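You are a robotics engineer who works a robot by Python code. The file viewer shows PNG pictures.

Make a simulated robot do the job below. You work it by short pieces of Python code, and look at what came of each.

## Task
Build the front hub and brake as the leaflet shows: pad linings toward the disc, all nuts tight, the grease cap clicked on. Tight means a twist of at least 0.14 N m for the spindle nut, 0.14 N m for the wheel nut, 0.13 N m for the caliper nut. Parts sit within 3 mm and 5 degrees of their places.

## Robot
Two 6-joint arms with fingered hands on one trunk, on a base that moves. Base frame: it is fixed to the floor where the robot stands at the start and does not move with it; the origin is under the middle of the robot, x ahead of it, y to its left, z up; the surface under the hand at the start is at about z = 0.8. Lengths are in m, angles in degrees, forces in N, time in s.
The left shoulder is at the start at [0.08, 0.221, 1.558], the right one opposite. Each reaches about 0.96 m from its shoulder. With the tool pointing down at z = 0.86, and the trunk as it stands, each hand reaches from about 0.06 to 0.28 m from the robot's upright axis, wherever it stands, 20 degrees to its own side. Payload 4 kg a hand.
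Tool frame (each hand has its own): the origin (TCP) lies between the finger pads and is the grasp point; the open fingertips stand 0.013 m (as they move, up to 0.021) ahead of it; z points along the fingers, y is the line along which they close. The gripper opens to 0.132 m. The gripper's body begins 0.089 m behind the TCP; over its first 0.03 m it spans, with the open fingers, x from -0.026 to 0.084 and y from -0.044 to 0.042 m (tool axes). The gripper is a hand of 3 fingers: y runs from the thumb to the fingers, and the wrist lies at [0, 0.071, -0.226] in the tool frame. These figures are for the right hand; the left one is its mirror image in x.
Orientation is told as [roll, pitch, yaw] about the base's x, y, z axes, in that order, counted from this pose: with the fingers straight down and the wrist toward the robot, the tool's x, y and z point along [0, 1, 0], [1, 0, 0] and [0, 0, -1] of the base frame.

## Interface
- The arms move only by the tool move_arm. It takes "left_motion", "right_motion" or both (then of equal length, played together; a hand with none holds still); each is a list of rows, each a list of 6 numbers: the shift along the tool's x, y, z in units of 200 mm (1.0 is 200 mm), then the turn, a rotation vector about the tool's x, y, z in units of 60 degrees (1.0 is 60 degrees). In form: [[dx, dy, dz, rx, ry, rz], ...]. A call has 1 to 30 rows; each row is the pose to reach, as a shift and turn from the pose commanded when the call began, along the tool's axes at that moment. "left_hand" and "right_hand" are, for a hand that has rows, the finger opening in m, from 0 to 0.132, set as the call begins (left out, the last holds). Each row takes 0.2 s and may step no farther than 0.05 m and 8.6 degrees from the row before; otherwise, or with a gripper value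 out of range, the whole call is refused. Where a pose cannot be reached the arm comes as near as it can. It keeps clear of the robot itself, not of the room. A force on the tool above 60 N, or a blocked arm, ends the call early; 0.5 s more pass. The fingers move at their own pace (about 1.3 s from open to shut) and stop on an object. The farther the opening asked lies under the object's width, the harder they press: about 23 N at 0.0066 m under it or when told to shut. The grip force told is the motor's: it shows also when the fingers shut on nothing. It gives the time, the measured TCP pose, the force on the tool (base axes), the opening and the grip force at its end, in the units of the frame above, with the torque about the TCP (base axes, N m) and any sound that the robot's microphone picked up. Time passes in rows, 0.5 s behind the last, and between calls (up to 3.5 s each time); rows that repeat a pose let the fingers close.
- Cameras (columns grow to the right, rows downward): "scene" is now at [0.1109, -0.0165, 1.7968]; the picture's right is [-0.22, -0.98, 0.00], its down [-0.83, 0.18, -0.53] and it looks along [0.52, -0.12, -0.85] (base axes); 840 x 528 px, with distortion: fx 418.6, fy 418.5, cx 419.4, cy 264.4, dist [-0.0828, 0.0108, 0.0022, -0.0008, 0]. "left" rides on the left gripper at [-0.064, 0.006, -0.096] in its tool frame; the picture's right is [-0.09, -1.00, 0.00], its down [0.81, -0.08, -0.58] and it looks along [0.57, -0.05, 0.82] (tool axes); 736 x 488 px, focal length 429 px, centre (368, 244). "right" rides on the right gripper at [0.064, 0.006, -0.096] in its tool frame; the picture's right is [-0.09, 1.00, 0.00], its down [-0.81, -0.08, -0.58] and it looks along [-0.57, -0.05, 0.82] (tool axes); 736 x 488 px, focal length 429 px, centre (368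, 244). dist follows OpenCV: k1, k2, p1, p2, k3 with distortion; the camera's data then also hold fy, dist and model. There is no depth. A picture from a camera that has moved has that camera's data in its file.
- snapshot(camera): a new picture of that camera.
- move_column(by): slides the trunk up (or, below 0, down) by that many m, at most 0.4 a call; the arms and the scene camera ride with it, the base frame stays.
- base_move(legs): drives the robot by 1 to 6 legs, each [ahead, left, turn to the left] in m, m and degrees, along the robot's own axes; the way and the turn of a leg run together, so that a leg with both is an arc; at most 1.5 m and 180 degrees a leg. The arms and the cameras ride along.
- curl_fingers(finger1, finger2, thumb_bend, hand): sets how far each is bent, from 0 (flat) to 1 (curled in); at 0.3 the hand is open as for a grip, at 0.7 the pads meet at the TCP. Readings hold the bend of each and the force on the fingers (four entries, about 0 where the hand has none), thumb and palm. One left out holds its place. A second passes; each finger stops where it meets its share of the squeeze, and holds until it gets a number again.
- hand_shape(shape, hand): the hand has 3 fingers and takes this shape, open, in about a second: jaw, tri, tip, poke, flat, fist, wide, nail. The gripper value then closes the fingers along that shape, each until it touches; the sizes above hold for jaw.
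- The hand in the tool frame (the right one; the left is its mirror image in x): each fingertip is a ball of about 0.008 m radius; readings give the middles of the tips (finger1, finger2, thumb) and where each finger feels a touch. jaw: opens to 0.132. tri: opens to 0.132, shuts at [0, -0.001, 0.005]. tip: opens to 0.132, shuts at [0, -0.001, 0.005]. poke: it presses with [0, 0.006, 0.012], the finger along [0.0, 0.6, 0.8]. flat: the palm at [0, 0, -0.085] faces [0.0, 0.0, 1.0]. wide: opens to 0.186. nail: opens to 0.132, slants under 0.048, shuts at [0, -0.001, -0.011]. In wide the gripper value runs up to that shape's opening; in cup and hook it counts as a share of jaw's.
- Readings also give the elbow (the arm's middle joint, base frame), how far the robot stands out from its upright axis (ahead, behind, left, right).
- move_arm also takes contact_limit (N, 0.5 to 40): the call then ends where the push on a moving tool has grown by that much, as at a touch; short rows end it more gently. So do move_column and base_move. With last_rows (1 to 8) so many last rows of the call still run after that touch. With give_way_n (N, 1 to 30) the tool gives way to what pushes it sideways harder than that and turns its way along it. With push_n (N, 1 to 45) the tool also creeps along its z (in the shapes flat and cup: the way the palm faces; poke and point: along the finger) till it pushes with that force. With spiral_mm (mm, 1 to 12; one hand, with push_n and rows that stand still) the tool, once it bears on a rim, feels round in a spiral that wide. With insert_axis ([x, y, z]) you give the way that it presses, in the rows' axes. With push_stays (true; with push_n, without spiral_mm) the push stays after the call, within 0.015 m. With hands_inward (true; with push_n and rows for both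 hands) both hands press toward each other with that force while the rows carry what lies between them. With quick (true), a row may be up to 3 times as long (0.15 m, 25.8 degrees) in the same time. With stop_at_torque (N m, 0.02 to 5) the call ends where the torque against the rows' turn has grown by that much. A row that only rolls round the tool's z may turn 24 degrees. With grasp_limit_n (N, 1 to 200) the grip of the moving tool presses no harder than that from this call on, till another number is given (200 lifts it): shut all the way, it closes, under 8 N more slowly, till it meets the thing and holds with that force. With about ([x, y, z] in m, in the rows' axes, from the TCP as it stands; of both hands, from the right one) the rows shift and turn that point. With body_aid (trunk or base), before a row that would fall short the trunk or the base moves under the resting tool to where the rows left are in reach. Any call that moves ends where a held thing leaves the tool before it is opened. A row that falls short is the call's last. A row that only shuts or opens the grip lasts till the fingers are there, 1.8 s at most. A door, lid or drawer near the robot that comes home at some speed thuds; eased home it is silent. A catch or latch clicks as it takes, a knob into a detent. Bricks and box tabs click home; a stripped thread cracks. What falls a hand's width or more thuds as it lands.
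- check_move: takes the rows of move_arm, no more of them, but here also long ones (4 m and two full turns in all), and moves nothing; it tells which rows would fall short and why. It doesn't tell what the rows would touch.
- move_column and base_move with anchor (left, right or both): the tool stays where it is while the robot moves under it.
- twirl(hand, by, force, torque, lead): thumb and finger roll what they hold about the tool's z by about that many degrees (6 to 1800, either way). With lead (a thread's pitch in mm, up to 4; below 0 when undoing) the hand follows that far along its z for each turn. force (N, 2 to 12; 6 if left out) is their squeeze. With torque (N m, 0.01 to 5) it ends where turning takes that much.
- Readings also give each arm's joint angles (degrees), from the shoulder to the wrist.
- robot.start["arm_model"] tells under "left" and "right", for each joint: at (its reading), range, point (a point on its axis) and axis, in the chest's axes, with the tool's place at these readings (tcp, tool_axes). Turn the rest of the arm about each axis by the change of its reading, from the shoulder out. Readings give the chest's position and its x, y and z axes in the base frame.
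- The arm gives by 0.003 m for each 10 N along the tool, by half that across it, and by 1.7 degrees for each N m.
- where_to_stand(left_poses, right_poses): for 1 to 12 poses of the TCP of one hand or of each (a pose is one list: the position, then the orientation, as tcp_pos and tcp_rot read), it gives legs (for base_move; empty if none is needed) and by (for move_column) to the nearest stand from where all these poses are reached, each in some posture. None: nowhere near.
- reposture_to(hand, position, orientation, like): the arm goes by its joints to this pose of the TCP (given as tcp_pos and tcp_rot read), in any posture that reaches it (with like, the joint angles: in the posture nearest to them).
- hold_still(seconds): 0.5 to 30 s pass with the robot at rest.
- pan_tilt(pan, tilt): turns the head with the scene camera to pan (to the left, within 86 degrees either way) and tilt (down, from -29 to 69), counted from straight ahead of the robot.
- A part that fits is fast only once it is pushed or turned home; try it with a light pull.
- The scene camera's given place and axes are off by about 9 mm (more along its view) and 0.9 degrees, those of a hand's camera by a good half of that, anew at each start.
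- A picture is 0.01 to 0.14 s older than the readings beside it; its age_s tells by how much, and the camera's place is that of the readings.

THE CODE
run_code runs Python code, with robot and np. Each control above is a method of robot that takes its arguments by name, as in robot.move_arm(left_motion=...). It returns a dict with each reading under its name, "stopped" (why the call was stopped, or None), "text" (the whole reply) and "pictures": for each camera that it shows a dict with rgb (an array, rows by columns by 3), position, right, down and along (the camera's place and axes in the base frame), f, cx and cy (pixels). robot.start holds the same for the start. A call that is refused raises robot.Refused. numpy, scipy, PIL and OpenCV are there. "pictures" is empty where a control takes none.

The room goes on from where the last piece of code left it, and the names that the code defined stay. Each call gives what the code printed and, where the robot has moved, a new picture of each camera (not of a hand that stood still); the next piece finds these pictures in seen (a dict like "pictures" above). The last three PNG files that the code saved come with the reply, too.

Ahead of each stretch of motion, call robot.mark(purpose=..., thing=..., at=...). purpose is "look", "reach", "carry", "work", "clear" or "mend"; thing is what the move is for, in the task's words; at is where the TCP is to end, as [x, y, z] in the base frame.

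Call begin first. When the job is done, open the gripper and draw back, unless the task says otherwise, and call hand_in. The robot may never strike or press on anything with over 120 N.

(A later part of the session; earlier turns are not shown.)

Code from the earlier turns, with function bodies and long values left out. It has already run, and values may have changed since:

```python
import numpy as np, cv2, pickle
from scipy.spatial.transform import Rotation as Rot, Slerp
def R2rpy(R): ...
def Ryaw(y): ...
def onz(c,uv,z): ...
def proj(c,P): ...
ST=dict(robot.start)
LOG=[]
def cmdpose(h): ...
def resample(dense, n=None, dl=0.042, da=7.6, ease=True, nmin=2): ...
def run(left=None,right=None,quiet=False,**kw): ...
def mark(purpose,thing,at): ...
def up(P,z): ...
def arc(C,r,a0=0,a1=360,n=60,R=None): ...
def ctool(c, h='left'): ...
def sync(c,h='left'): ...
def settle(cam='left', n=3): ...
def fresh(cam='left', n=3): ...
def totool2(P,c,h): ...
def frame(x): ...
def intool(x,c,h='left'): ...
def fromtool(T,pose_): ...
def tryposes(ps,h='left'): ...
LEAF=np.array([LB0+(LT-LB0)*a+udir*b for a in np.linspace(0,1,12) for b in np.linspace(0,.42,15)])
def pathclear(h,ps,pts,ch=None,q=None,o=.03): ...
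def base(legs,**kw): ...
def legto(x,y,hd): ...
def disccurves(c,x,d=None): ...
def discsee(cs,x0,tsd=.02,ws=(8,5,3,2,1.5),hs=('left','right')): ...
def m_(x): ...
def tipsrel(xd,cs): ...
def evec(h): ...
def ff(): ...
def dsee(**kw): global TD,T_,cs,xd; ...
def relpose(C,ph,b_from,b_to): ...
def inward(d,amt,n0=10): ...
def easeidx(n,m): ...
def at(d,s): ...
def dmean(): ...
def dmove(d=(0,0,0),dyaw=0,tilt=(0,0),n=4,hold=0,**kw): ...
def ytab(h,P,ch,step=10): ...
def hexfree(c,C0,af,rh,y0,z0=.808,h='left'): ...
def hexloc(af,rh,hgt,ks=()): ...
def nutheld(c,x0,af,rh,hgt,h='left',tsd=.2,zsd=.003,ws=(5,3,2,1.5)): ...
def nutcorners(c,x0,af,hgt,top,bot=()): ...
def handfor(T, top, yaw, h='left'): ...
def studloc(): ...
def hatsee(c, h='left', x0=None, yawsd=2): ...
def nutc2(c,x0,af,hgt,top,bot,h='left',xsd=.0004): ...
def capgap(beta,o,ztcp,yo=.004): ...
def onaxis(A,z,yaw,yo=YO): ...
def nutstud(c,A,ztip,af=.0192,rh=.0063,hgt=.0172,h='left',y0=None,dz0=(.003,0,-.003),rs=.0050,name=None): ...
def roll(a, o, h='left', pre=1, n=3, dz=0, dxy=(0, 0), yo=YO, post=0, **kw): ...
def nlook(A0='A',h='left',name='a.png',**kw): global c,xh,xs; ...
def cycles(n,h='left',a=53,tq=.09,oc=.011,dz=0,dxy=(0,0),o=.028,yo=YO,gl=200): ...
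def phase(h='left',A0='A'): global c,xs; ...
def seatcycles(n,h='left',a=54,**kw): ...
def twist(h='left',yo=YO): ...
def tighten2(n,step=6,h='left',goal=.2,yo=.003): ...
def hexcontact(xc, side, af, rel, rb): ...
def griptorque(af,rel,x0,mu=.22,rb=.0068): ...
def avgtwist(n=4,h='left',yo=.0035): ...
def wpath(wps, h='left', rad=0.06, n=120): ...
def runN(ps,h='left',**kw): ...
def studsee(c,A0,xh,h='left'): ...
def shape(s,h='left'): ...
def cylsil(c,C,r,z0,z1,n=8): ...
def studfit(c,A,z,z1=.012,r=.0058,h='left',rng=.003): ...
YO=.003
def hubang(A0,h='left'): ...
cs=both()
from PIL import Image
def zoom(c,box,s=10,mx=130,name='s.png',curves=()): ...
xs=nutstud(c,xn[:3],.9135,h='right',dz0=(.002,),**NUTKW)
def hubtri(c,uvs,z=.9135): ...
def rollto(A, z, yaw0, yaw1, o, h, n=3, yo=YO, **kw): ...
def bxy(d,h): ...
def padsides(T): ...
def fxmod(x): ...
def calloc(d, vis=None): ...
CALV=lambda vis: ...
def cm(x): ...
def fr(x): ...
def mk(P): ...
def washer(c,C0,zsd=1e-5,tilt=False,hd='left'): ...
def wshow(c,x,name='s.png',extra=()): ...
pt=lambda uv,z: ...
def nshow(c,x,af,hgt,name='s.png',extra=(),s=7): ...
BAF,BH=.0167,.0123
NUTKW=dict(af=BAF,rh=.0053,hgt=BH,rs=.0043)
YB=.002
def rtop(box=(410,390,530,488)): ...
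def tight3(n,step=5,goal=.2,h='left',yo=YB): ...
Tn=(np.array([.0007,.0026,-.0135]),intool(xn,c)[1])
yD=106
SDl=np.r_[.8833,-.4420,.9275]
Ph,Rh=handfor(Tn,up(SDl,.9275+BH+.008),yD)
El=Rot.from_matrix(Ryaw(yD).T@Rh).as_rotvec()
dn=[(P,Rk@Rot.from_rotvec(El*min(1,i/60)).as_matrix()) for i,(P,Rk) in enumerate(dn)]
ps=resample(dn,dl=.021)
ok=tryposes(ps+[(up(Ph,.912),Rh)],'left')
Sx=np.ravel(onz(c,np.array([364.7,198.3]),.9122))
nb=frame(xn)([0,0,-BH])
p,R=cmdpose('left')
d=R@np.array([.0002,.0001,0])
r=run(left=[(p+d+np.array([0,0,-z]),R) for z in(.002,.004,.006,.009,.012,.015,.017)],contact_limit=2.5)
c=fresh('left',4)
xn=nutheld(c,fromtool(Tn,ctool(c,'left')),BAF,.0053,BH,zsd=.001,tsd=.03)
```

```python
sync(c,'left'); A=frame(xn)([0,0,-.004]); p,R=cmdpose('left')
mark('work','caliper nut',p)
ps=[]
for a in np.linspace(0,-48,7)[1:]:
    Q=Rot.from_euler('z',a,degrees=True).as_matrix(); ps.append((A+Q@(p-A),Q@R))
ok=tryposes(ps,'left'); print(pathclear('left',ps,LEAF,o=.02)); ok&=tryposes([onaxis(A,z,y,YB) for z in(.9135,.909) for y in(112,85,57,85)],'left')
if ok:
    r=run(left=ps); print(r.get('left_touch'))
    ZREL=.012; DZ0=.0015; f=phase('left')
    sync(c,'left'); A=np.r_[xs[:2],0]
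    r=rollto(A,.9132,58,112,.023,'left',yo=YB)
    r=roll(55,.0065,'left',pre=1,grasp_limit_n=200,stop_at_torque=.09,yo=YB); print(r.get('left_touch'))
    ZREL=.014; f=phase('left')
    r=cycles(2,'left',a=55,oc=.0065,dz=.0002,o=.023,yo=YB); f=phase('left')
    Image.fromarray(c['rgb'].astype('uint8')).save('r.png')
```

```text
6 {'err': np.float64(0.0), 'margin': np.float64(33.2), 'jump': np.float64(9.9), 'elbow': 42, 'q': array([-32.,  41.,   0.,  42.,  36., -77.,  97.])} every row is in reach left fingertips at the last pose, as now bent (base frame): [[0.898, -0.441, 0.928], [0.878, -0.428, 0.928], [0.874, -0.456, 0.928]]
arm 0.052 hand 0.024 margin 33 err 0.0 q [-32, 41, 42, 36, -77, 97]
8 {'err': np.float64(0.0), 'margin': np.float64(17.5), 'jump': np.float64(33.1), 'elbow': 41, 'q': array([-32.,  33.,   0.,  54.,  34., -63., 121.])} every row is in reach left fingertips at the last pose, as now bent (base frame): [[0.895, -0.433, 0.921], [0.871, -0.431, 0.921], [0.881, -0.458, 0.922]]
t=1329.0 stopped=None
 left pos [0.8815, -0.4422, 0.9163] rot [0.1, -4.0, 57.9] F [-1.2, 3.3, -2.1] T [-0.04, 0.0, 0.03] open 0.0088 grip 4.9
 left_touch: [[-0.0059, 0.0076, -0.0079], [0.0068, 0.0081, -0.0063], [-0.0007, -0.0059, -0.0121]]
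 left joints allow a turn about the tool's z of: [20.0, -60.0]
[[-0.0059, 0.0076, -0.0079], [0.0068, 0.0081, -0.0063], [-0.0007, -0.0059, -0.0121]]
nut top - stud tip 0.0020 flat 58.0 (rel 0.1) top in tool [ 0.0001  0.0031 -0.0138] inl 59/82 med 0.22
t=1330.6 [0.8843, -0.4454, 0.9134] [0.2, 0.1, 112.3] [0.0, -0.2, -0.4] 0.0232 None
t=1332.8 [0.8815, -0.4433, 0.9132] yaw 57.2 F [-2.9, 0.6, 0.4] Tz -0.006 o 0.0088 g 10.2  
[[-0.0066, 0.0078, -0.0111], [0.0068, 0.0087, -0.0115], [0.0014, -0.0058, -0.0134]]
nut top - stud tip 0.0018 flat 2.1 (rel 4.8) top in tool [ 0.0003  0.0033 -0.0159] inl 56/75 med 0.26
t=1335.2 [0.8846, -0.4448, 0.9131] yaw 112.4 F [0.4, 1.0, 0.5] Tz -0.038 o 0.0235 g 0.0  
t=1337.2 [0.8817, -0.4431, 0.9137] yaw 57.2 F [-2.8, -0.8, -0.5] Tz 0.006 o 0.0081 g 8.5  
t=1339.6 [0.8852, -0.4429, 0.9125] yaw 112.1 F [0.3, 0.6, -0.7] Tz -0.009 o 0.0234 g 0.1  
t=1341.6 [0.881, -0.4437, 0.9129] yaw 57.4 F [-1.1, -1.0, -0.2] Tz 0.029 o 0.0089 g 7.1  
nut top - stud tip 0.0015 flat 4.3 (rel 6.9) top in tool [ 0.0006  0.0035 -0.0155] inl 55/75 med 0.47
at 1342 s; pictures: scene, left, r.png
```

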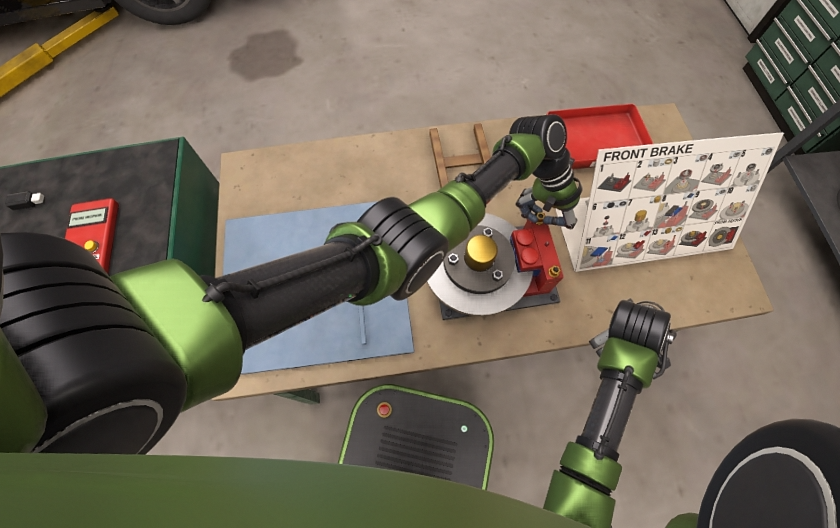

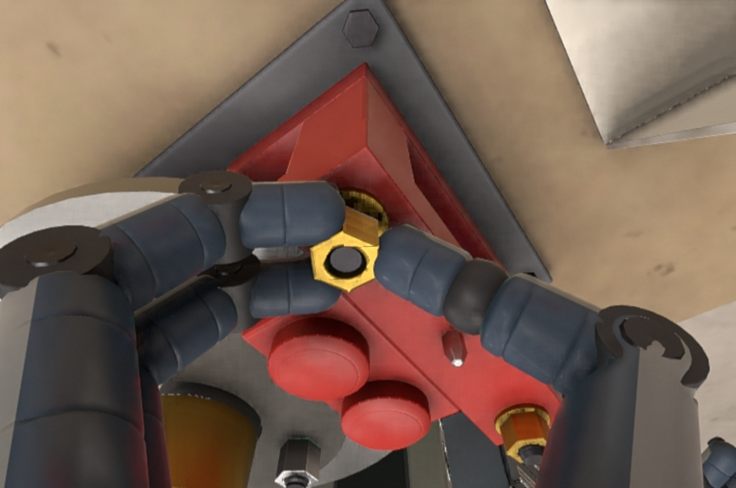

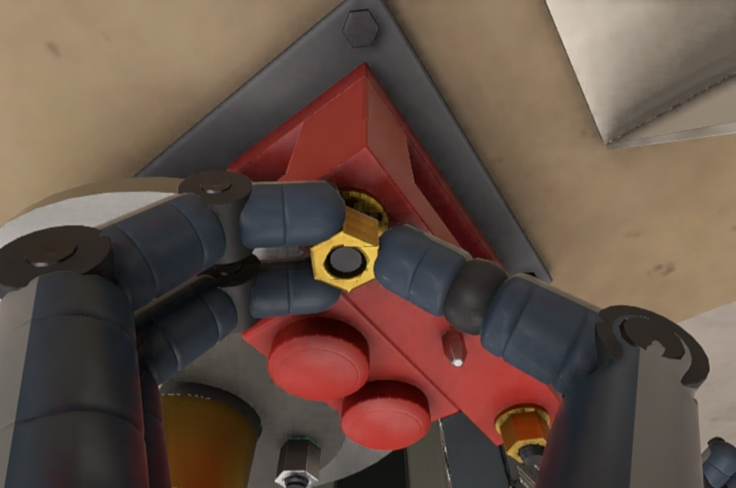

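```python
r=cycles(8,'left',a=55,oc=.006,dz=.00017,o=.023,yo=YB,dxy=(0,.0003))
DZ0=-.0005; ZREL=.016; f=phase('left')
if not r['stopped']:
    r=cycles(8,'left',a=55,oc=.006,dz=.00015,o=.023,yo=YB)
    DZ0=-.002; ZREL=.017; f=phase('left')
print(ST.get('left_touch')); nshow(c,np.r_[xs[:2],.9275+xs[2],0,0,xs[3]],BAF,BH)
```

```text
t=1343.9 [0.884, -0.4429, 0.9131] yaw 112.1 F [-0.6, 0.1, -0.3] Tz -0.001 o 0.0239 g 0.0  
t=1345.9 [0.882, -0.444, 0.9111] yaw 57.3 F [-1.5, -1.3, 0.2] Tz -0.001 o 0.0090 g 9.2  
t=1348.0 [0.8843, -0.4442, 0.9123] yaw 112.3 F [-0.6, -0.5, 0.5] Tz -0.031 o 0.0229 g 0.1  
t=1350.0 [0.883, -0.4433, 0.912] yaw 57.0 F [2.2, -2.8, 0.4] Tz 0.037 o 0.0098 g 13.8  
t=1352.2 [0.8837, -0.4462, 0.9124] yaw 112.4 F [0.0, 0.5, -0.1] Tz 0.020 o 0.0229 g 0.0  
t=1354.3 [0.8818, -0.4436, 0.9113] yaw 57.1 F [-3.7, 0.6, -0.3] Tz 0.053 o 0.0089 g 12.4  
t=1357.3 [0.884, -0.4438, 0.9121] yaw 112.2 F [0.5, -1.1, 0.1] Tz -0.020 o 0.0232 g 0.2  
t=1359.4 [0.8817, -0.4445, 0.9124] yaw 56.9 F [-3.9, 0.4, -0.2] Tz 0.023 o 0.0085 g 11.3  
t=1362.2 [0.8839, -0.4439, 0.9134] yaw 112.2 F [-0.5, -1.0, 0.3] Tz -0.002 o 0.0239 g 0.1  
t=1364.2 [0.8814, -0.4431, 0.9114] yaw 57.3 F [-2.3, 0.1, -0.3] Tz -0.014 o 0.0095 g 14.8  
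t=1366.4 [0.8837, -0.443, 0.9122] yaw 112.2 F [-0.1, 0.4, 0.4] Tz -0.010 o 0.0234 g 0.0  
t=1368.5 [0.8825, -0.4429, 0.9117] yaw 57.3 F [1.7, -1.4, -0.9] Tz 0.004 o 0.0102 g 11.6  
t=1370.7 [0.885, -0.4434, 0.9119] yaw 112.1 F [0.5, 0.3, -0.1] Tz -0.009 o 0.0217 g 0.1  
t=1372.5 [0.8814, -0.4435, 0.91] yaw 57.1 F [-0.3, -2.5, -0.1] Tz 0.052 o 0.0083 g 10.6  
t=1374.8 [0.8835, -0.4439, 0.9119] yaw 112.2 F [-0.1, -0.1, 0.3] Tz -0.010 o 0.0232 g 0.0  
t=1377.0 [0.8813, -0.4445, 0.9113] yaw 57.1 F [-0.7, 0.0, 1.7] Tz 0.059 o 0.0104 g 18.2  
nut top - stud tip -0.0016 flat 7.8 (rel 10.6) top in tool [ 0.0009  0.0029 -0.0144] inl 54/80 med 0.35
t=1379.2 [0.8846, -0.4436, 0.9114] yaw 112.2 F [-0.3, 0.7, 0.0] Tz 0.030 o 0.0232 g 0.0  
t=1381.2 [0.8819, -0.443, 0.9106] yaw 57.1 F [-0.6, -2.8, -0.1] Tz -0.008 o 0.0086 g 11.2  
t=1383.5 [0.8847, -0.4428, 0.9115] yaw 112.3 F [-0.9, 0.5, -0.1] Tz 0.019 o 0.0237 g 0.1  
t=1385.5 [0.8822, -0.4423, 0.9103] yaw 57.2 F [0.7, -4.7, 0.1] Tz 0.046 o 0.0111 g 19.1  
t=1387.6 [0.8843, -0.4435, 0.9107] yaw 112.1 F [0.3, -0.4, 0.0] Tz -0.020 o 0.0223 g 0.0  
t=1390.0 [0.8821, -0.4432, 0.9109] yaw 57.1 F [-1.2, 0.7, 0.1] Tz 0.027 o 0.0102 g 11.0  
t=1392.8 [0.8835, -0.4425, 0.913] yaw 112.2 F [-0.1, 0.1, 0.4] Tz -0.020 o 0.0233 g 0.0  
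t=1394.9 [0.8823, -0.4428, 0.9104] yaw 57.0 F [1.1, -0.8, 0.5] Tz 0.023 o 0.0116 g 14.1  
t=1397.0 [0.8839, -0.4439, 0.9108] yaw 112.1 F [0.4, 0.4, -0.3] Tz -0.009 o 0.0230 g 0.0  
t=1399.0 [0.8821, -0.4436, 0.9089] yaw 57.1 F [-0.1, -2.5, -0.2] Tz 0.003 o 0.0112 g 15.4  
t=1401.2 [0.8842, -0.4431, 0.9117] yaw 112.2 F [0.1, -0.4, 0.6] Tz 0.010 o 0.0225 g 0.0  
t=1403.2 [0.8834, -0.443, 0.9091] yaw 56.9 F [3.3, -1.5, -1.0] Tz 0.017 o 0.0118 g 20.0  
t=1406.1 [0.8848, -0.4423, 0.9091] yaw 112.0 F [0.3, 0.1, 0.1] Tz 0.011 o 0.0223 g 0.0  
t=1408.0 [0.8815, -0.4454, 0.9104] yaw 57.1 F [1.7, -0.1, -0.1] Tz 0.013 o 0.0100 g 11.8  
t=1410.2 [0.8826, -0.443, 0.9089] yaw 112.0 F [0.5, 0.0, 0.2] Tz 0.011 o 0.0233 g 0.1  
t=1412.2 [0.883, -0.4413, 0.9091] yaw 57.1 F [3.1, -1.1, -0.1] Tz -0.014 o 0.0110 g 18.3  
nut top - stud tip -0.0021 flat 14.1 (rel 17.1) top in tool [ 0.0004  0.0023 -0.0149] inl 62/86 med 0.30
[[-0.0066, 0.0068, -0.0037], [0.007, 0.0084, -0.005], [0.0019, -0.0084, -0.0131]]
at 1412 s; pictures: scene, s.png
```

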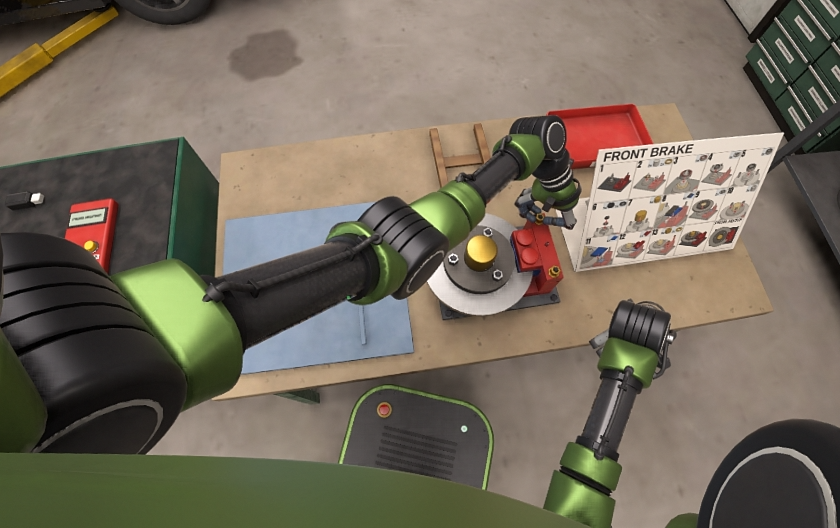

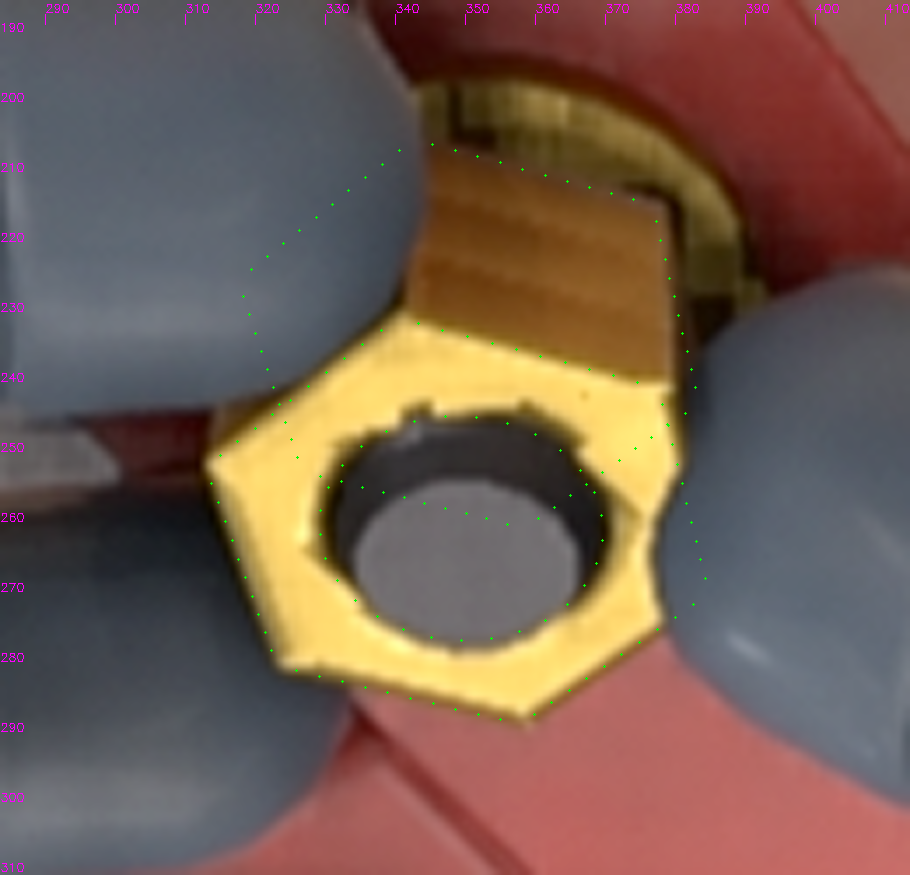

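```python
mark('work','far caliper nut',[0.883,-0.442,0.9095])
for i in range(3):
    r=cycles(1,'left',a=55,oc=.006,dz=0,o=.023,yo=YB); tz=twist('left',YB); f=phase('left'); print('tz',tz,'phase',f,xs)
    if r['stopped'] or abs(tz)>.085: break
```

```text
t=1414.2 [0.8842, -0.4426, 0.91] yaw 112.2 F [0.9, 0.4, 0.1] Tz -0.028 o 0.0223 g 0.1  
t=1416.1 [0.8833, -0.4433, 0.9097] yaw 56.8 F [3.0, -4.2, -0.3] Tz 0.010 o 0.0122 g 21.4  
nut top - stud tip -0.0023 flat 16.5 (rel 19.6) top in tool [ 0.0015  0.0024 -0.0147] inl 58/74 med 0.27
tz 0.009620102305818883 phase 16.54019165929731 [ 0.8827 -0.441  -0.0023 16.5402]
t=1418.6 [0.8845, -0.4422, 0.9102] yaw 112.2 F [0.8, 0.0, -0.4] Tz -0.029 o 0.0227 g 0.1  
t=1420.6 [0.8817, -0.4438, 0.9102] yaw 56.9 F [2.1, -0.3, -0.6] Tz -0.006 o 0.0119 g 17.2  
nut top - stud tip -0.0026 flat 15.3 (rel 18.2) top in tool [ 0.0005  0.0025 -0.0144] inl 54/74 med 0.35
tz -0.0061540139398368904 phase 15.276486791402363 [ 0.8831 -0.4413 -0.0026 75.2765]
t=1422.6 [0.8836, -0.4437, 0.91] yaw 112.4 F [0.8, -0.1, 0.4] Tz 0.021 o 0.0223 g 0.0  
t=1424.7 [0.8837, -0.4434, 0.9101] yaw 57.3 F [3.3, -0.3, 0.8] Tz -0.024 o 0.0116 g 14.2  
nut top - stud tip -0.0028 flat 14.3 (rel 17.1) top in tool [ 0.0009  0.0023 -0.0142] inl 60/86 med 0.34
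tz -0.024121884646874387 phase 14.311962200537724 [ 0.8826 -0.4411 -0.0028 14.312 ]
at 1425 s; pictures: scene
```

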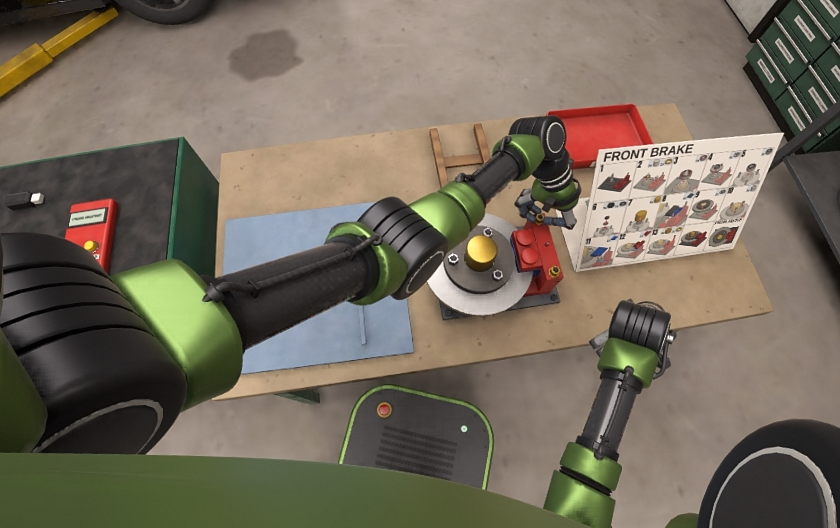

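```python
DZ0=-.003
for i in range(3):
    r=cycles(1,'left',a=55,oc=.006,dz=0,o=.023,yo=YB); tz=twist('left',YB); f=phase('left'); print('tz',tz,'phase',f,xs)
    if r['stopped'] or abs(tz)>.085: break
```

```text
t=1426.9 [0.8829, -0.4434, 0.9111] yaw 112.3 F [0.4, -0.5, 0.1] Tz -0.010 o 0.0222 g 0.1  
t=1429.6 [0.8814, -0.443, 0.9111] yaw 57.2 F [0.7, 2.9, 0.5] Tz 0.048 o 0.0108 g 13.2  
nut top - stud tip -0.0030 flat 19.2 (rel 22.0) top in tool [ 0.      0.0029 -0.014 ] inl 63/87 med 0.39
tz 0.04803488562525407 phase 19.185225992479353 [ 0.8834 -0.4411 -0.003  19.1852]
t=1431.7 [0.8833, -0.4432, 0.9118] yaw 112.0 F [-0.1, -0.5, -0.6] Tz -0.001 o 0.0226 g 0.0  
t=1433.8 [0.8812, -0.4439, 0.9103] yaw 57.1 F [-3.5, 1.7, 0.3] Tz 0.052 o 0.0121 g 21.5  
nut top - stud tip -0.0047 flat 27.9 (rel -29.1) top in tool [ 0.0001  0.0031 -0.0123] inl 54/78 med 0.38
tz 0.05227597369891961 phase 27.940813854088987 [ 0.8831 -0.4398 -0.0047 27.9408]
t=1436.8 [0.8842, -0.4433, 0.9111] yaw 112.3 F [-0.9, -1.0, -0.4] Tz -0.032 o 0.0232 g 0.0  
t=1439.0 [0.8798, -0.4426, 0.9105] yaw 59.1 F [-1.7, 1.4, 0.1] Tz 0.076 o 0.0109 g 19.3 stopped in row 4 (left hand): the torque grew by the amount asked; the 
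nut top - stud tip -0.0024 flat 56.2 (rel -2.9) top in tool [-0.0007  0.0027 -0.0146] inl 35/54 med 0.47
tz 0.07564490262062318 phase 56.151781986552 [ 0.8819 -0.4415 -0.0024 -3.8482]
at 1439 s; pictures: scene
```

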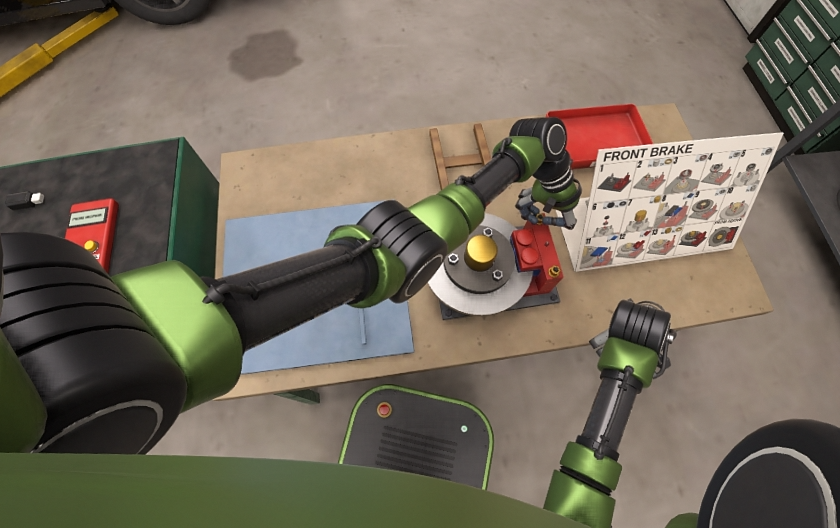

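```python
print(NUTKW)
nshow(c,xs,BAF,BH) if False else None
print(ST.get('left_touch'),LOG[-1]['text'][:1800])
```

```text
{'af': 0.0167, 'rh': 0.0053, 'hgt': 0.0123, 'rs': 0.0043}
[[-0.007, 0.0097, -0.0049], [0.007, 0.0041, -0.0061], [0.0009, -0.0058, -0.0129]] time: 1439.0
left_tcp_pos: [0.8798, -0.4426, 0.9105]
left_tcp_rot: [0.4, -0.6, 59.1]
left_force: [-1.7, 1.4, 0.1]
left_ft_torque: [0.09, -0.05, 0.08]
left_opening: 0.0109
left_grip_force: 19.3
left_shape: nail
left_bend: [0.71, 0.74, 0.54]
left_finger forces: [10.3, 8.9, 0.1, 0.0, 13.2, 0.0]
left_fingertips: [[-0.0117, 0.014, -0.0106], [0.0123, 0.0084, -0.0123], [0.0, -0.0121, -0.0137]]
left_touch: [[-0.007, 0.0097, -0.0049], [0.007, 0.0041, -0.0061], [0.0009, -0.0058, -0.0129]]
left_joint angles: [-30.6, 38.9, 0.0, 44.5, 39.5, -76.7, 96.2]
left_elbow: [0.6747, -0.1486, 1.2152]
right_tcp_pos: [0.6298, -0.572, 0.8746]
right_tcp_rot: [0.1, -0.1, 118.0]
right_force: [1.0, -0.1, -1.2]
right_ft_torque: [-0.01, -0.03, 0.02]
right_opening: 0.0264
right_grip_force: 0.1
right_shape: nail
right_bend: [0.67, 0.67, 0.48]
right_finger forces: [0.0, 0.1, 0.0, 0.0, 0.0, 0.0]
right_fingertips: [[0.0124, 0.0226, -0.0106], [-0.012, 0.0225, -0.0111], [0.0003, -0.0221, -0.012]]
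right_joint angles: [14.4, -21.2, 0.0, 114.5, -24.3, -60.8, -140.3]
right_elbow: [0.2901, -0.3487, 1.1184]
left joints allow a turn about the tool's z of: [20.0, -60.0]
trunk travel left (down, up): [-0.736, 0.104]
robot x, y, heading: [0.3504, -0.1631, -13.5]
stands out: [0.668, 0.29, 0.318, 0.4]
chest position: [0.3563, -0.1624, 1.483]
chest axes: [[0.9721, -0.2345, -0.0018], [0.2345, 0.9721, 0.0009], [0.0016, -0.0013, 1.0]]
head pan, tilt: [12.0, 67.9]
stopped in row 4 (left hand): the torque grew by the amount asked; the commanded pose is now the measured one
at 1439 s; pictures: none, as the robot has not moved
```

```python
u=np.ravel(proj(c,np.r_[0.883,-0.441,0.925])); print(u)
zoom(c,(int(u[0])-70,int(u[1])-70,int(u[0])+70,int(u[1])+70),7,mx=230,name='s.png')
for y0 in (0,10,20,30,40,50):
    p,R=ctool(c,'left'); nutstud(c,p+R@np.array([0,YO,0]),p[2]+ZREL,h='left',y0=y0,dz0=(-.0037,),**NUTKW)
```

```text
[344.4621 253.0787]
nut top - stud tip -0.0012 flat 13.2 (rel 14.1) top in tool [-0.0007  0.0027 -0.0158] inl 29/50 med 0.61
nut top - stud tip -0.0051 flat 24.7 (rel 25.6) top in tool [-0.0008  0.0028 -0.0118] inl 28/47 med 0.50
nut top - stud tip -0.0036 flat 31.8 (rel -27.3) top in tool [-0.0008  0.0027 -0.0134] inl 26/50 med 0.67
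nut top - stud tip -0.0018 flat 23.2 (rel 24.1) top in tool [-0.0008  0.0028 -0.0152] inl 30/54 med 0.68
nut top - stud tip -0.0024 flat 34.1 (rel -25.0) top in tool [-0.0007  0.0026 -0.0145] inl 29/57 med 0.69
nut top - stud tip -0.0012 flat 54.0 (rel -5.1) top in tool [-0.0007  0.0028 -0.0158] inl 29/48 med 0.53
at 1439 s; pictures: s.png
```

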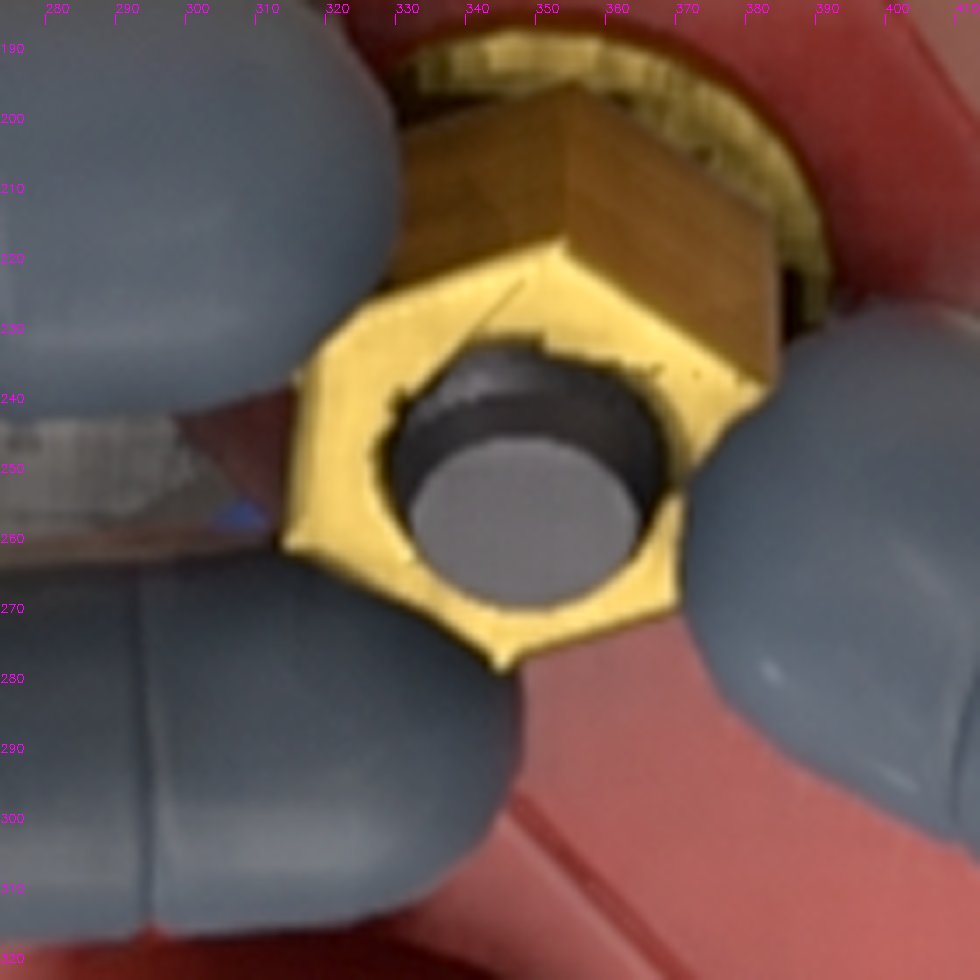

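```python
from scipy.optimize import least_squares
def hexfit(c,pts,af=BAF,x0=None):
    pts=np.array(pts,float); best=None
    for y in range(0,60,15):
        def res(x):
            C=np.array([[x[0]+af/np.sqrt(3)*np.cos(np.radians(x[3]+30+60*k)),x[1]+af/np.sqrt(3)*np.sin(np.radians(x[3]+30+60*k)),x[2]] for k in range(6)])
            U=np.atleast_2d(proj(c,C)); return np.concatenate([U[np.argmin(np.linalg.norm(U-q,axis=1))]-q for q in pts])
        s=least_squares(res,[.883,-.441,.924,y],x_scale=[.001,.001,.001,5])
        if best is None or s.cost<best.cost: best=s
    return best.x,best.fun
x,f=hexfit(c,[(353.6,217.5),(384,238.7),(370.3,269.5),(344.8,279),(313.5,261)]); print(x,x[3]%60,f)
p,R=ctool(c,'left'); print(R2rpy(R), totool2(x[:3],c,'left'))
# stud tip
for dz in (.002,.003,.0037,.0045): print(dz,np.ravel(proj(c,x[:3]+[0,0,dz])))
```

```text
[ 0.8827 -0.4416  0.9236 54.0126] 54.012644854212446 [-0.5452  1.5149 -1.4735  1.0561  5.1846 -0.724  -2.7899 -0.9427 -0.2962 -1.0892]
[ 0.2452 -0.5441 59.0981] [-0.0014  0.003  -0.0129]
0.002 [346.9101 254.6731]
0.003 [346.733  257.0568]
0.0037 [346.6074 258.7466]
0.0045 [346.4622 260.6998]
at 1439 s; pictures: none, as the robot has not moved
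```

```python
x,f=hexfit(c,[(353.6,217.5),(384,238.7),(344.8,279),(313.5,261)]); print(x,x[3]%60,f)
print(totool2(x[:3],c,'left'), 'rel',(x[3]-R2rpy(R)[2]+30)%60-30)
nshow(c,x,BAF,BH)
for dz in (.003,.0037,.0045): print(dz,np.ravel(proj(c,x[:3]+[0,0,dz])))
for q in LOG[-14:]: print(q['time'],q['left_tcp_pos'],q['left_tcp_rot'],q['left_force'],q['left_ft_torque'],q['left_opening'])
```

```text
[ 0.8843 -0.4429  0.9263 55.8517] 55.851695549710136 [-0.323   0.2566  0.498  -0.2918 -0.5932 -0.0223  0.4045  0.0491]
[-0.0034  0.0027 -0.0155] rel -3.246388138964008
Traceback (most recent call last):
  File "code412", line 3, in <module>
    nshow(c,x,BAF,BH)
    ~~~~~^^^^^^^^^^^^
  File "code380", line 5, in nshow
    u=np.ravel(proj(c,x[:3])); zoom(c,(int(u[0])-65,int(u[1])-75,int(u[0])+65,int(u[1])+50),s,mx=220,name=name,curves=[frame(x)(P) for P in hexloc(af,.0052,hgt,range(6))]+list(extra))
                                                                                                                       ~~~~~^^^
  File "code192", line 4, in frame
    Q=Rot.from_rotvec([x[3],x[4],0]).as_matrix()@Rot.from_euler('z',x[5],degrees=True).as_matrix(); return lambda P:np.array(x[:3])+np.array(P)@Q.T
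                            ~^^^
IndexError: index 4 is out of bounds for axis 0 with size 4
at 1439 s; pictures: none, as the robot has not moved
```

```python
mark('work','far caliper nut',[0.883,-0.443,0.9092])
sync(c,'left')
r=rollto(np.r_[0.8828,-0.4412,0],.9094,59.1,112.5,.023,'left',n=3,yo=YB)
r=roll(0,.003,'left',pre=2,n=1,yo=YB)
DZ0=-.0037
f=phase('left'); print(ST.get('left_touch'))
u=np.ravel(proj(c,np.r_[0.883,-0.441,0.925])); zoom(c,(int(u[0])-70,int(u[1])-70,int(u[0])+70,int(u[1])+70),7,mx=230,name='s.png')
```

```text
t=1440.4 [0.8844, -0.4429, 0.91] [0.1, 0.3, 112.4] [0.8, -0.4, 0.3] 0.0238 None
t=1441.8 [0.8845, -0.4431, 0.907] yaw 112.3 F [1.6, -1.4, -0.1] Tz 0.022 o 0.0100 g 23.2  
nut top - stud tip -0.0038 flat 49.8 (rel -2.5) top in tool [ 0.0019  0.0019 -0.0132] inl 43/74 med 0.52
[[-0.0072, 0.0057, -0.0053], [0.0071, 0.0076, -0.0053], [-0.0002, -0.0069, -0.0133]]
at 1442 s; pictures: scene, left, s.png
```

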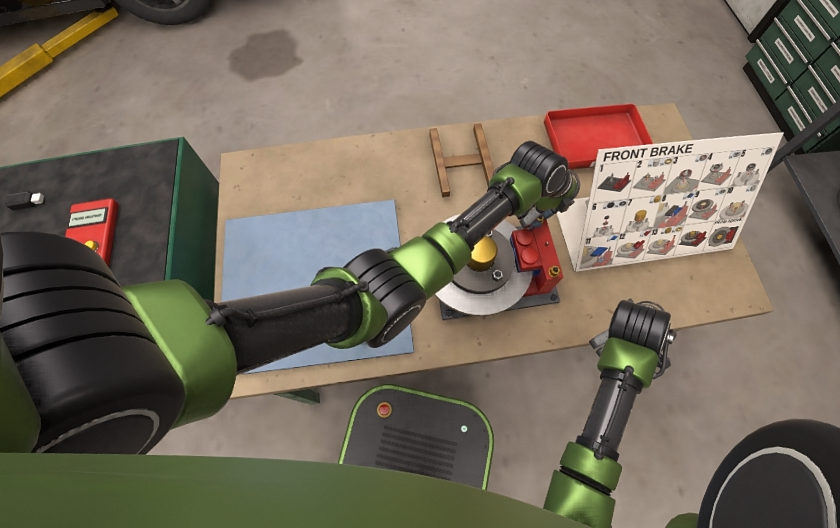

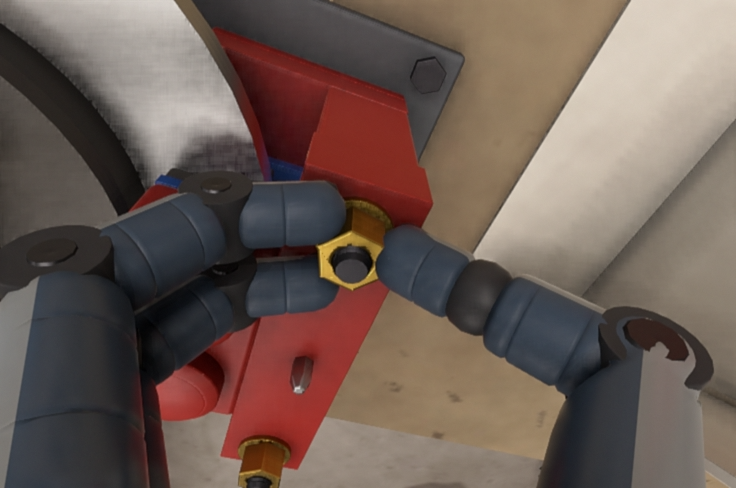

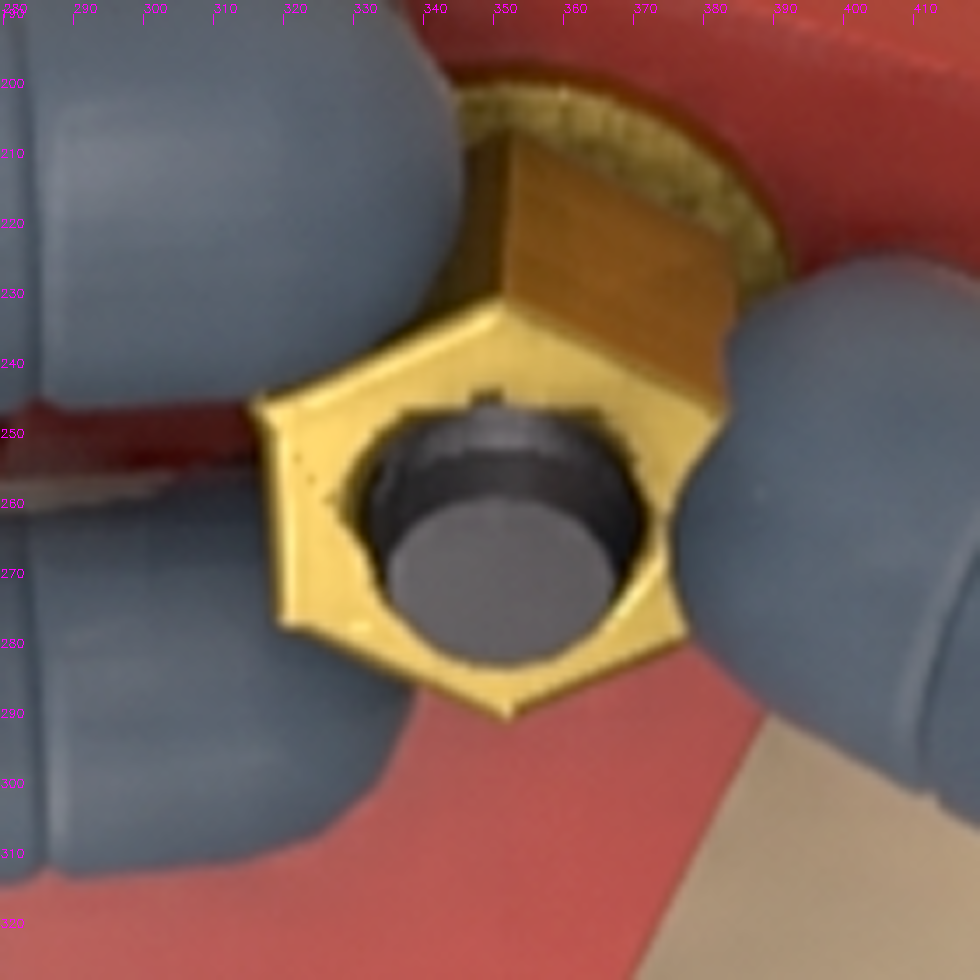

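```python
tight3(3)
u=np.ravel(proj(c,np.r_[0.883,-0.441,0.925])); zoom(c,(int(u[0])-70,int(u[1])-70,int(u[0])+70,int(u[1])+70),7,mx=230,name='s.png')
```

```text
t=1442.6 [0.8842, -0.4434, 0.9071] yaw 108.0 F [-0.5, -0.2, 0.8] Tz 0.169 o 0.0099 g 22.7  
nut top - stud tip -0.0037 flat 53.5 (rel 5.6) top in tool [ 0.0016  0.002  -0.0133] inl 62/74 med 0.26
   twist 0.169 [[-0.0067, 0.007, -0.0046], [0.0076, 0.0069, -0.0058], [0.0015, -0.0073, -0.0126]]
t=1443.3 [0.884, -0.4433, 0.9071] yaw 102.8 F [0.5, -1.6, 0.1] Tz 0.140 o 0.0099 g 23.2  
nut top - stud tip -0.0036 flat 51.2 (rel 8.5) top in tool [ 0.0015  0.0018 -0.0134] inl 68/78 med 0.28
   twist 0.140 [[-0.0071, 0.0073, -0.0046], [0.0075, 0.0067, -0.0046], [0.0016, -0.0064, -0.0133]]
t=1444.2 [0.8836, -0.4428, 0.9082] yaw 97.7 F [-1.0, -2.3, 0.3] Tz 0.127 o 0.0099 g 22.8  
nut top - stud tip -0.0037 flat 47.2 (rel 9.5) top in tool [ 0.0015  0.0019 -0.0133] inl 61/76 med 0.27
   twist 0.127 [[-0.0065, 0.0069, -0.005], [0.0076, 0.0072, -0.0048], [0.0014, -0.0071, -0.0127]]
at 1444 s; pictures: scene, left, s.png
```

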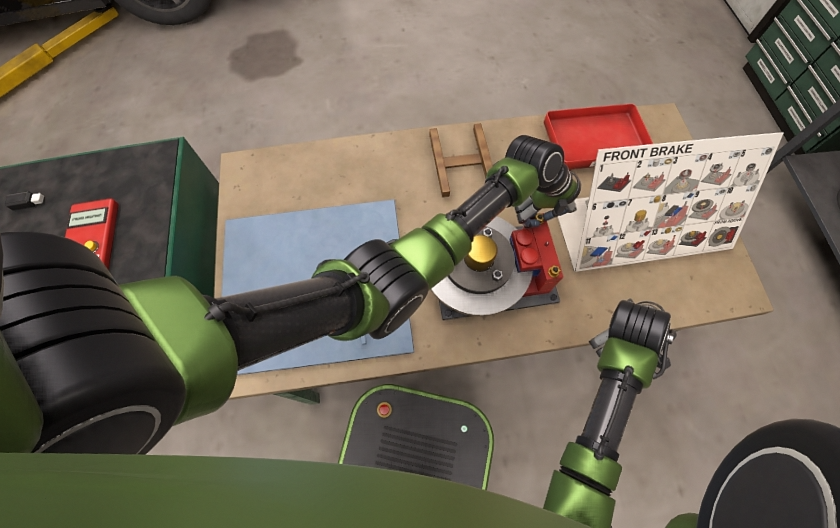

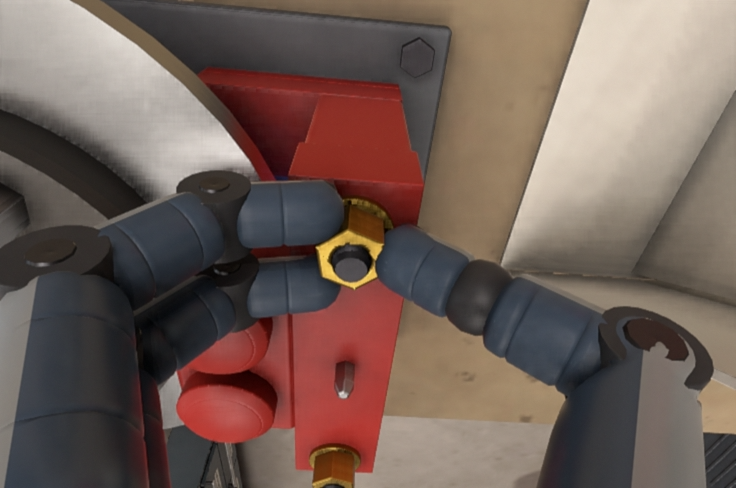

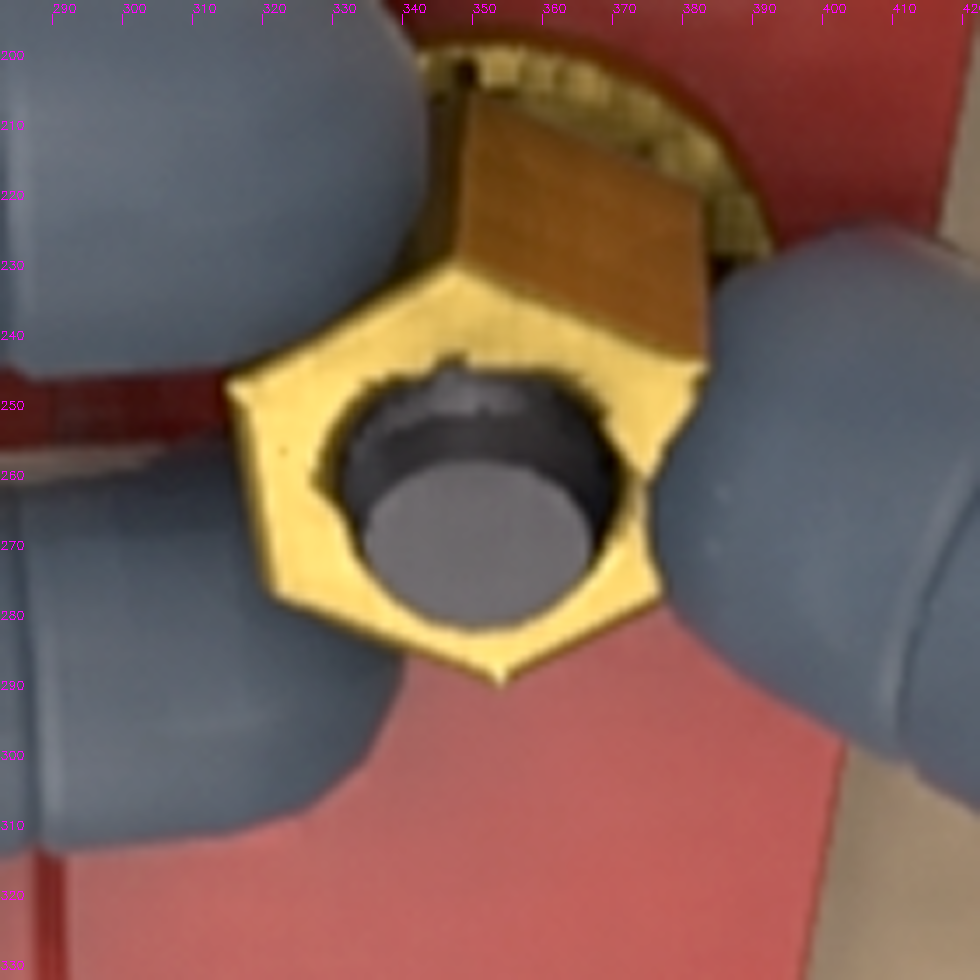

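```python
tight3(3,goal=.21)
avgtwist(4,'left',YB)
```

```text
t=1445.0 [0.8833, -0.4428, 0.9083] yaw 93.0 F [-1.4, -2.6, -0.3] Tz 0.197 o 0.0098 g 22.8  
nut top - stud tip -0.0036 flat 45.3 (rel 12.2) top in tool [ 0.0012  0.0019 -0.0134] inl 68/74 med 0.28
   twist 0.197 [[-0.0073, 0.0069, -0.004], [0.0075, 0.0064, -0.0051], [0.0006, -0.007, -0.013]]
t=1446.2 [0.8822, -0.4431, 0.9078] yaw 87.8 F [-2.9, -3.4, 0.0] Tz 0.184 o 0.0098 g 22.8  
nut top - stud tip -0.0036 flat 41.9 (rel 14.0) top in tool [ 0.001   0.0021 -0.0133] inl 57/75 med 0.35
   twist 0.184 [[-0.0069, 0.0071, -0.003], [0.0078, 0.0067, -0.0056], [0.0015, -0.0068, -0.0125]]
t=1447.3 [0.882, -0.4431, 0.9078] yaw 82.6 F [-1.4, -1.9, 0.1] Tz 0.158 o 0.0098 g 23.4  
nut top - stud tip -0.0037 flat 37.4 (rel 14.8) top in tool [ 0.0009  0.0021 -0.0133] inl 70/88 med 0.32
   twist 0.158 [[-0.0072, 0.0077, -0.0041], [0.0073, 0.0061, -0.0061], [0.0011, -0.0068, -0.0121]]
[0.157 0.197 0.127 0.187] mean 0.167 [-1.68, -2.67, -0.05] [[-0.0067, 0.0087, -0.0047], [0.0067, 0.0071, -0.0062], [0.0006, -0.0079, -0.0127]]
at 1449 s; pictures: scene, left
```

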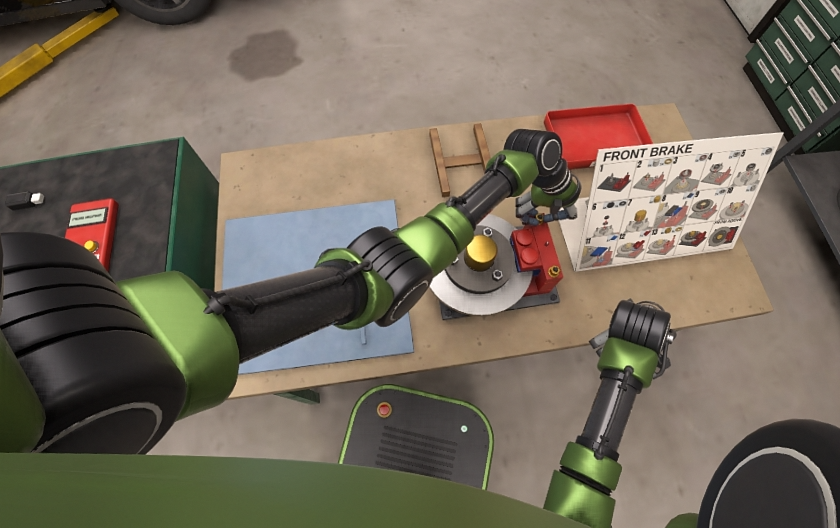

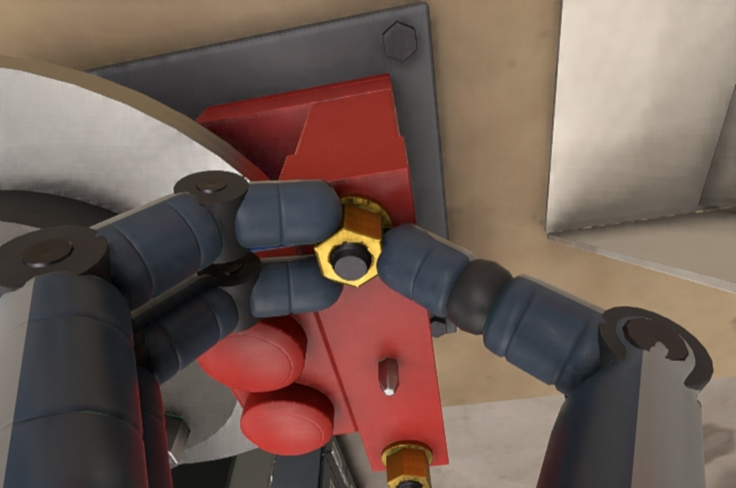

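```python
tight3(2,goal=.23)
avgtwist(4,'left',YB)
```

```text
t=1450.3 [0.8817, -0.4429, 0.9078] yaw 78.0 F [-1.6, -2.3, 0.0] Tz 0.188 o 0.0092 g 22.3  
nut top - stud tip -0.0036 flat 35.0 (rel 17.0) top in tool [ 0.0007  0.0021 -0.0134] inl 69/77 med 0.22
   twist 0.188 [[-0.0072, 0.0079, -0.0039], [0.0069, 0.0057, -0.0057], [0.002, -0.0078, -0.0128]]
t=1451.3 [0.8821, -0.4422, 0.909] yaw 72.9 F [-2.1, -2.3, -0.8] Tz 0.207 o 0.0095 g 22.2  
nut top - stud tip -0.0036 flat 33.0 (rel 20.1) top in tool [ 0.0005  0.0021 -0.0134] inl 68/90 med 0.34
   twist 0.207 [[-0.0072, 0.0081, -0.0039], [0.0071, 0.0059, -0.0071], [0.0008, -0.0079, -0.0124]]
[0.197 0.206 0.146 0.176] mean 0.181 [-2.35, -1.29, -0.41] [[-0.0074, 0.0083, -0.0038], [0.0067, 0.0063, -0.0084], [0.0015, -0.0072, -0.0113]]
at 1453 s; pictures: scene, left
```

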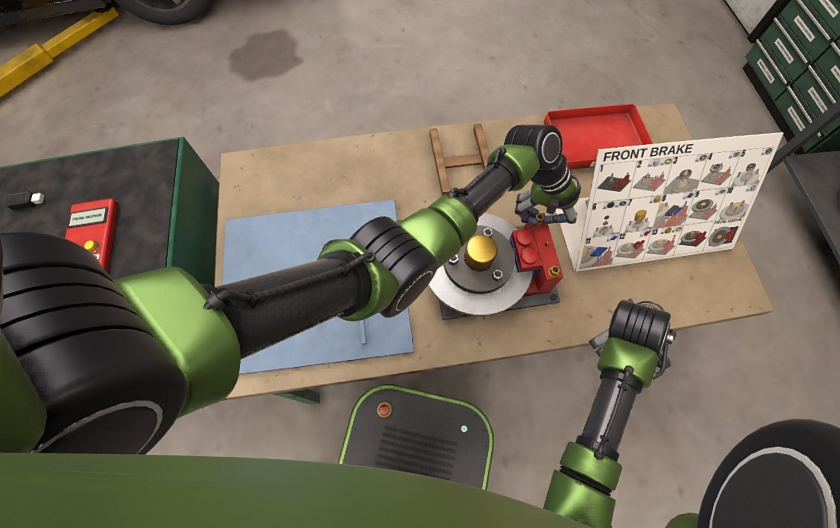

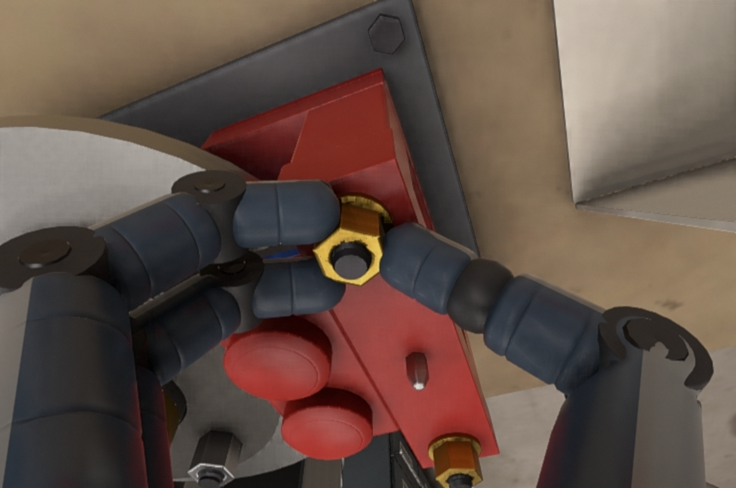

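```python
print(np.shape(LEAF), cmdpose('left'), cmdpose('right'))
```

```text
(180, 3) (array([ 0.8822, -0.4431,  0.9094]), array([[-0.9537,  0.3007,  0.    ],
       [ 0.3007,  0.9537,  0.    ],
       [ 0.    ,  0.    , -1.    ]])) (array([ 0.6295, -0.5722,  0.8746]), array([[-0.8829, -0.4695, -0.0024],
       [-0.4695,  0.8829,  0.0007],
       [ 0.0017,  0.0017, -1.    ]]))
at 1453 s; pictures: none, as the robot has not moved
```

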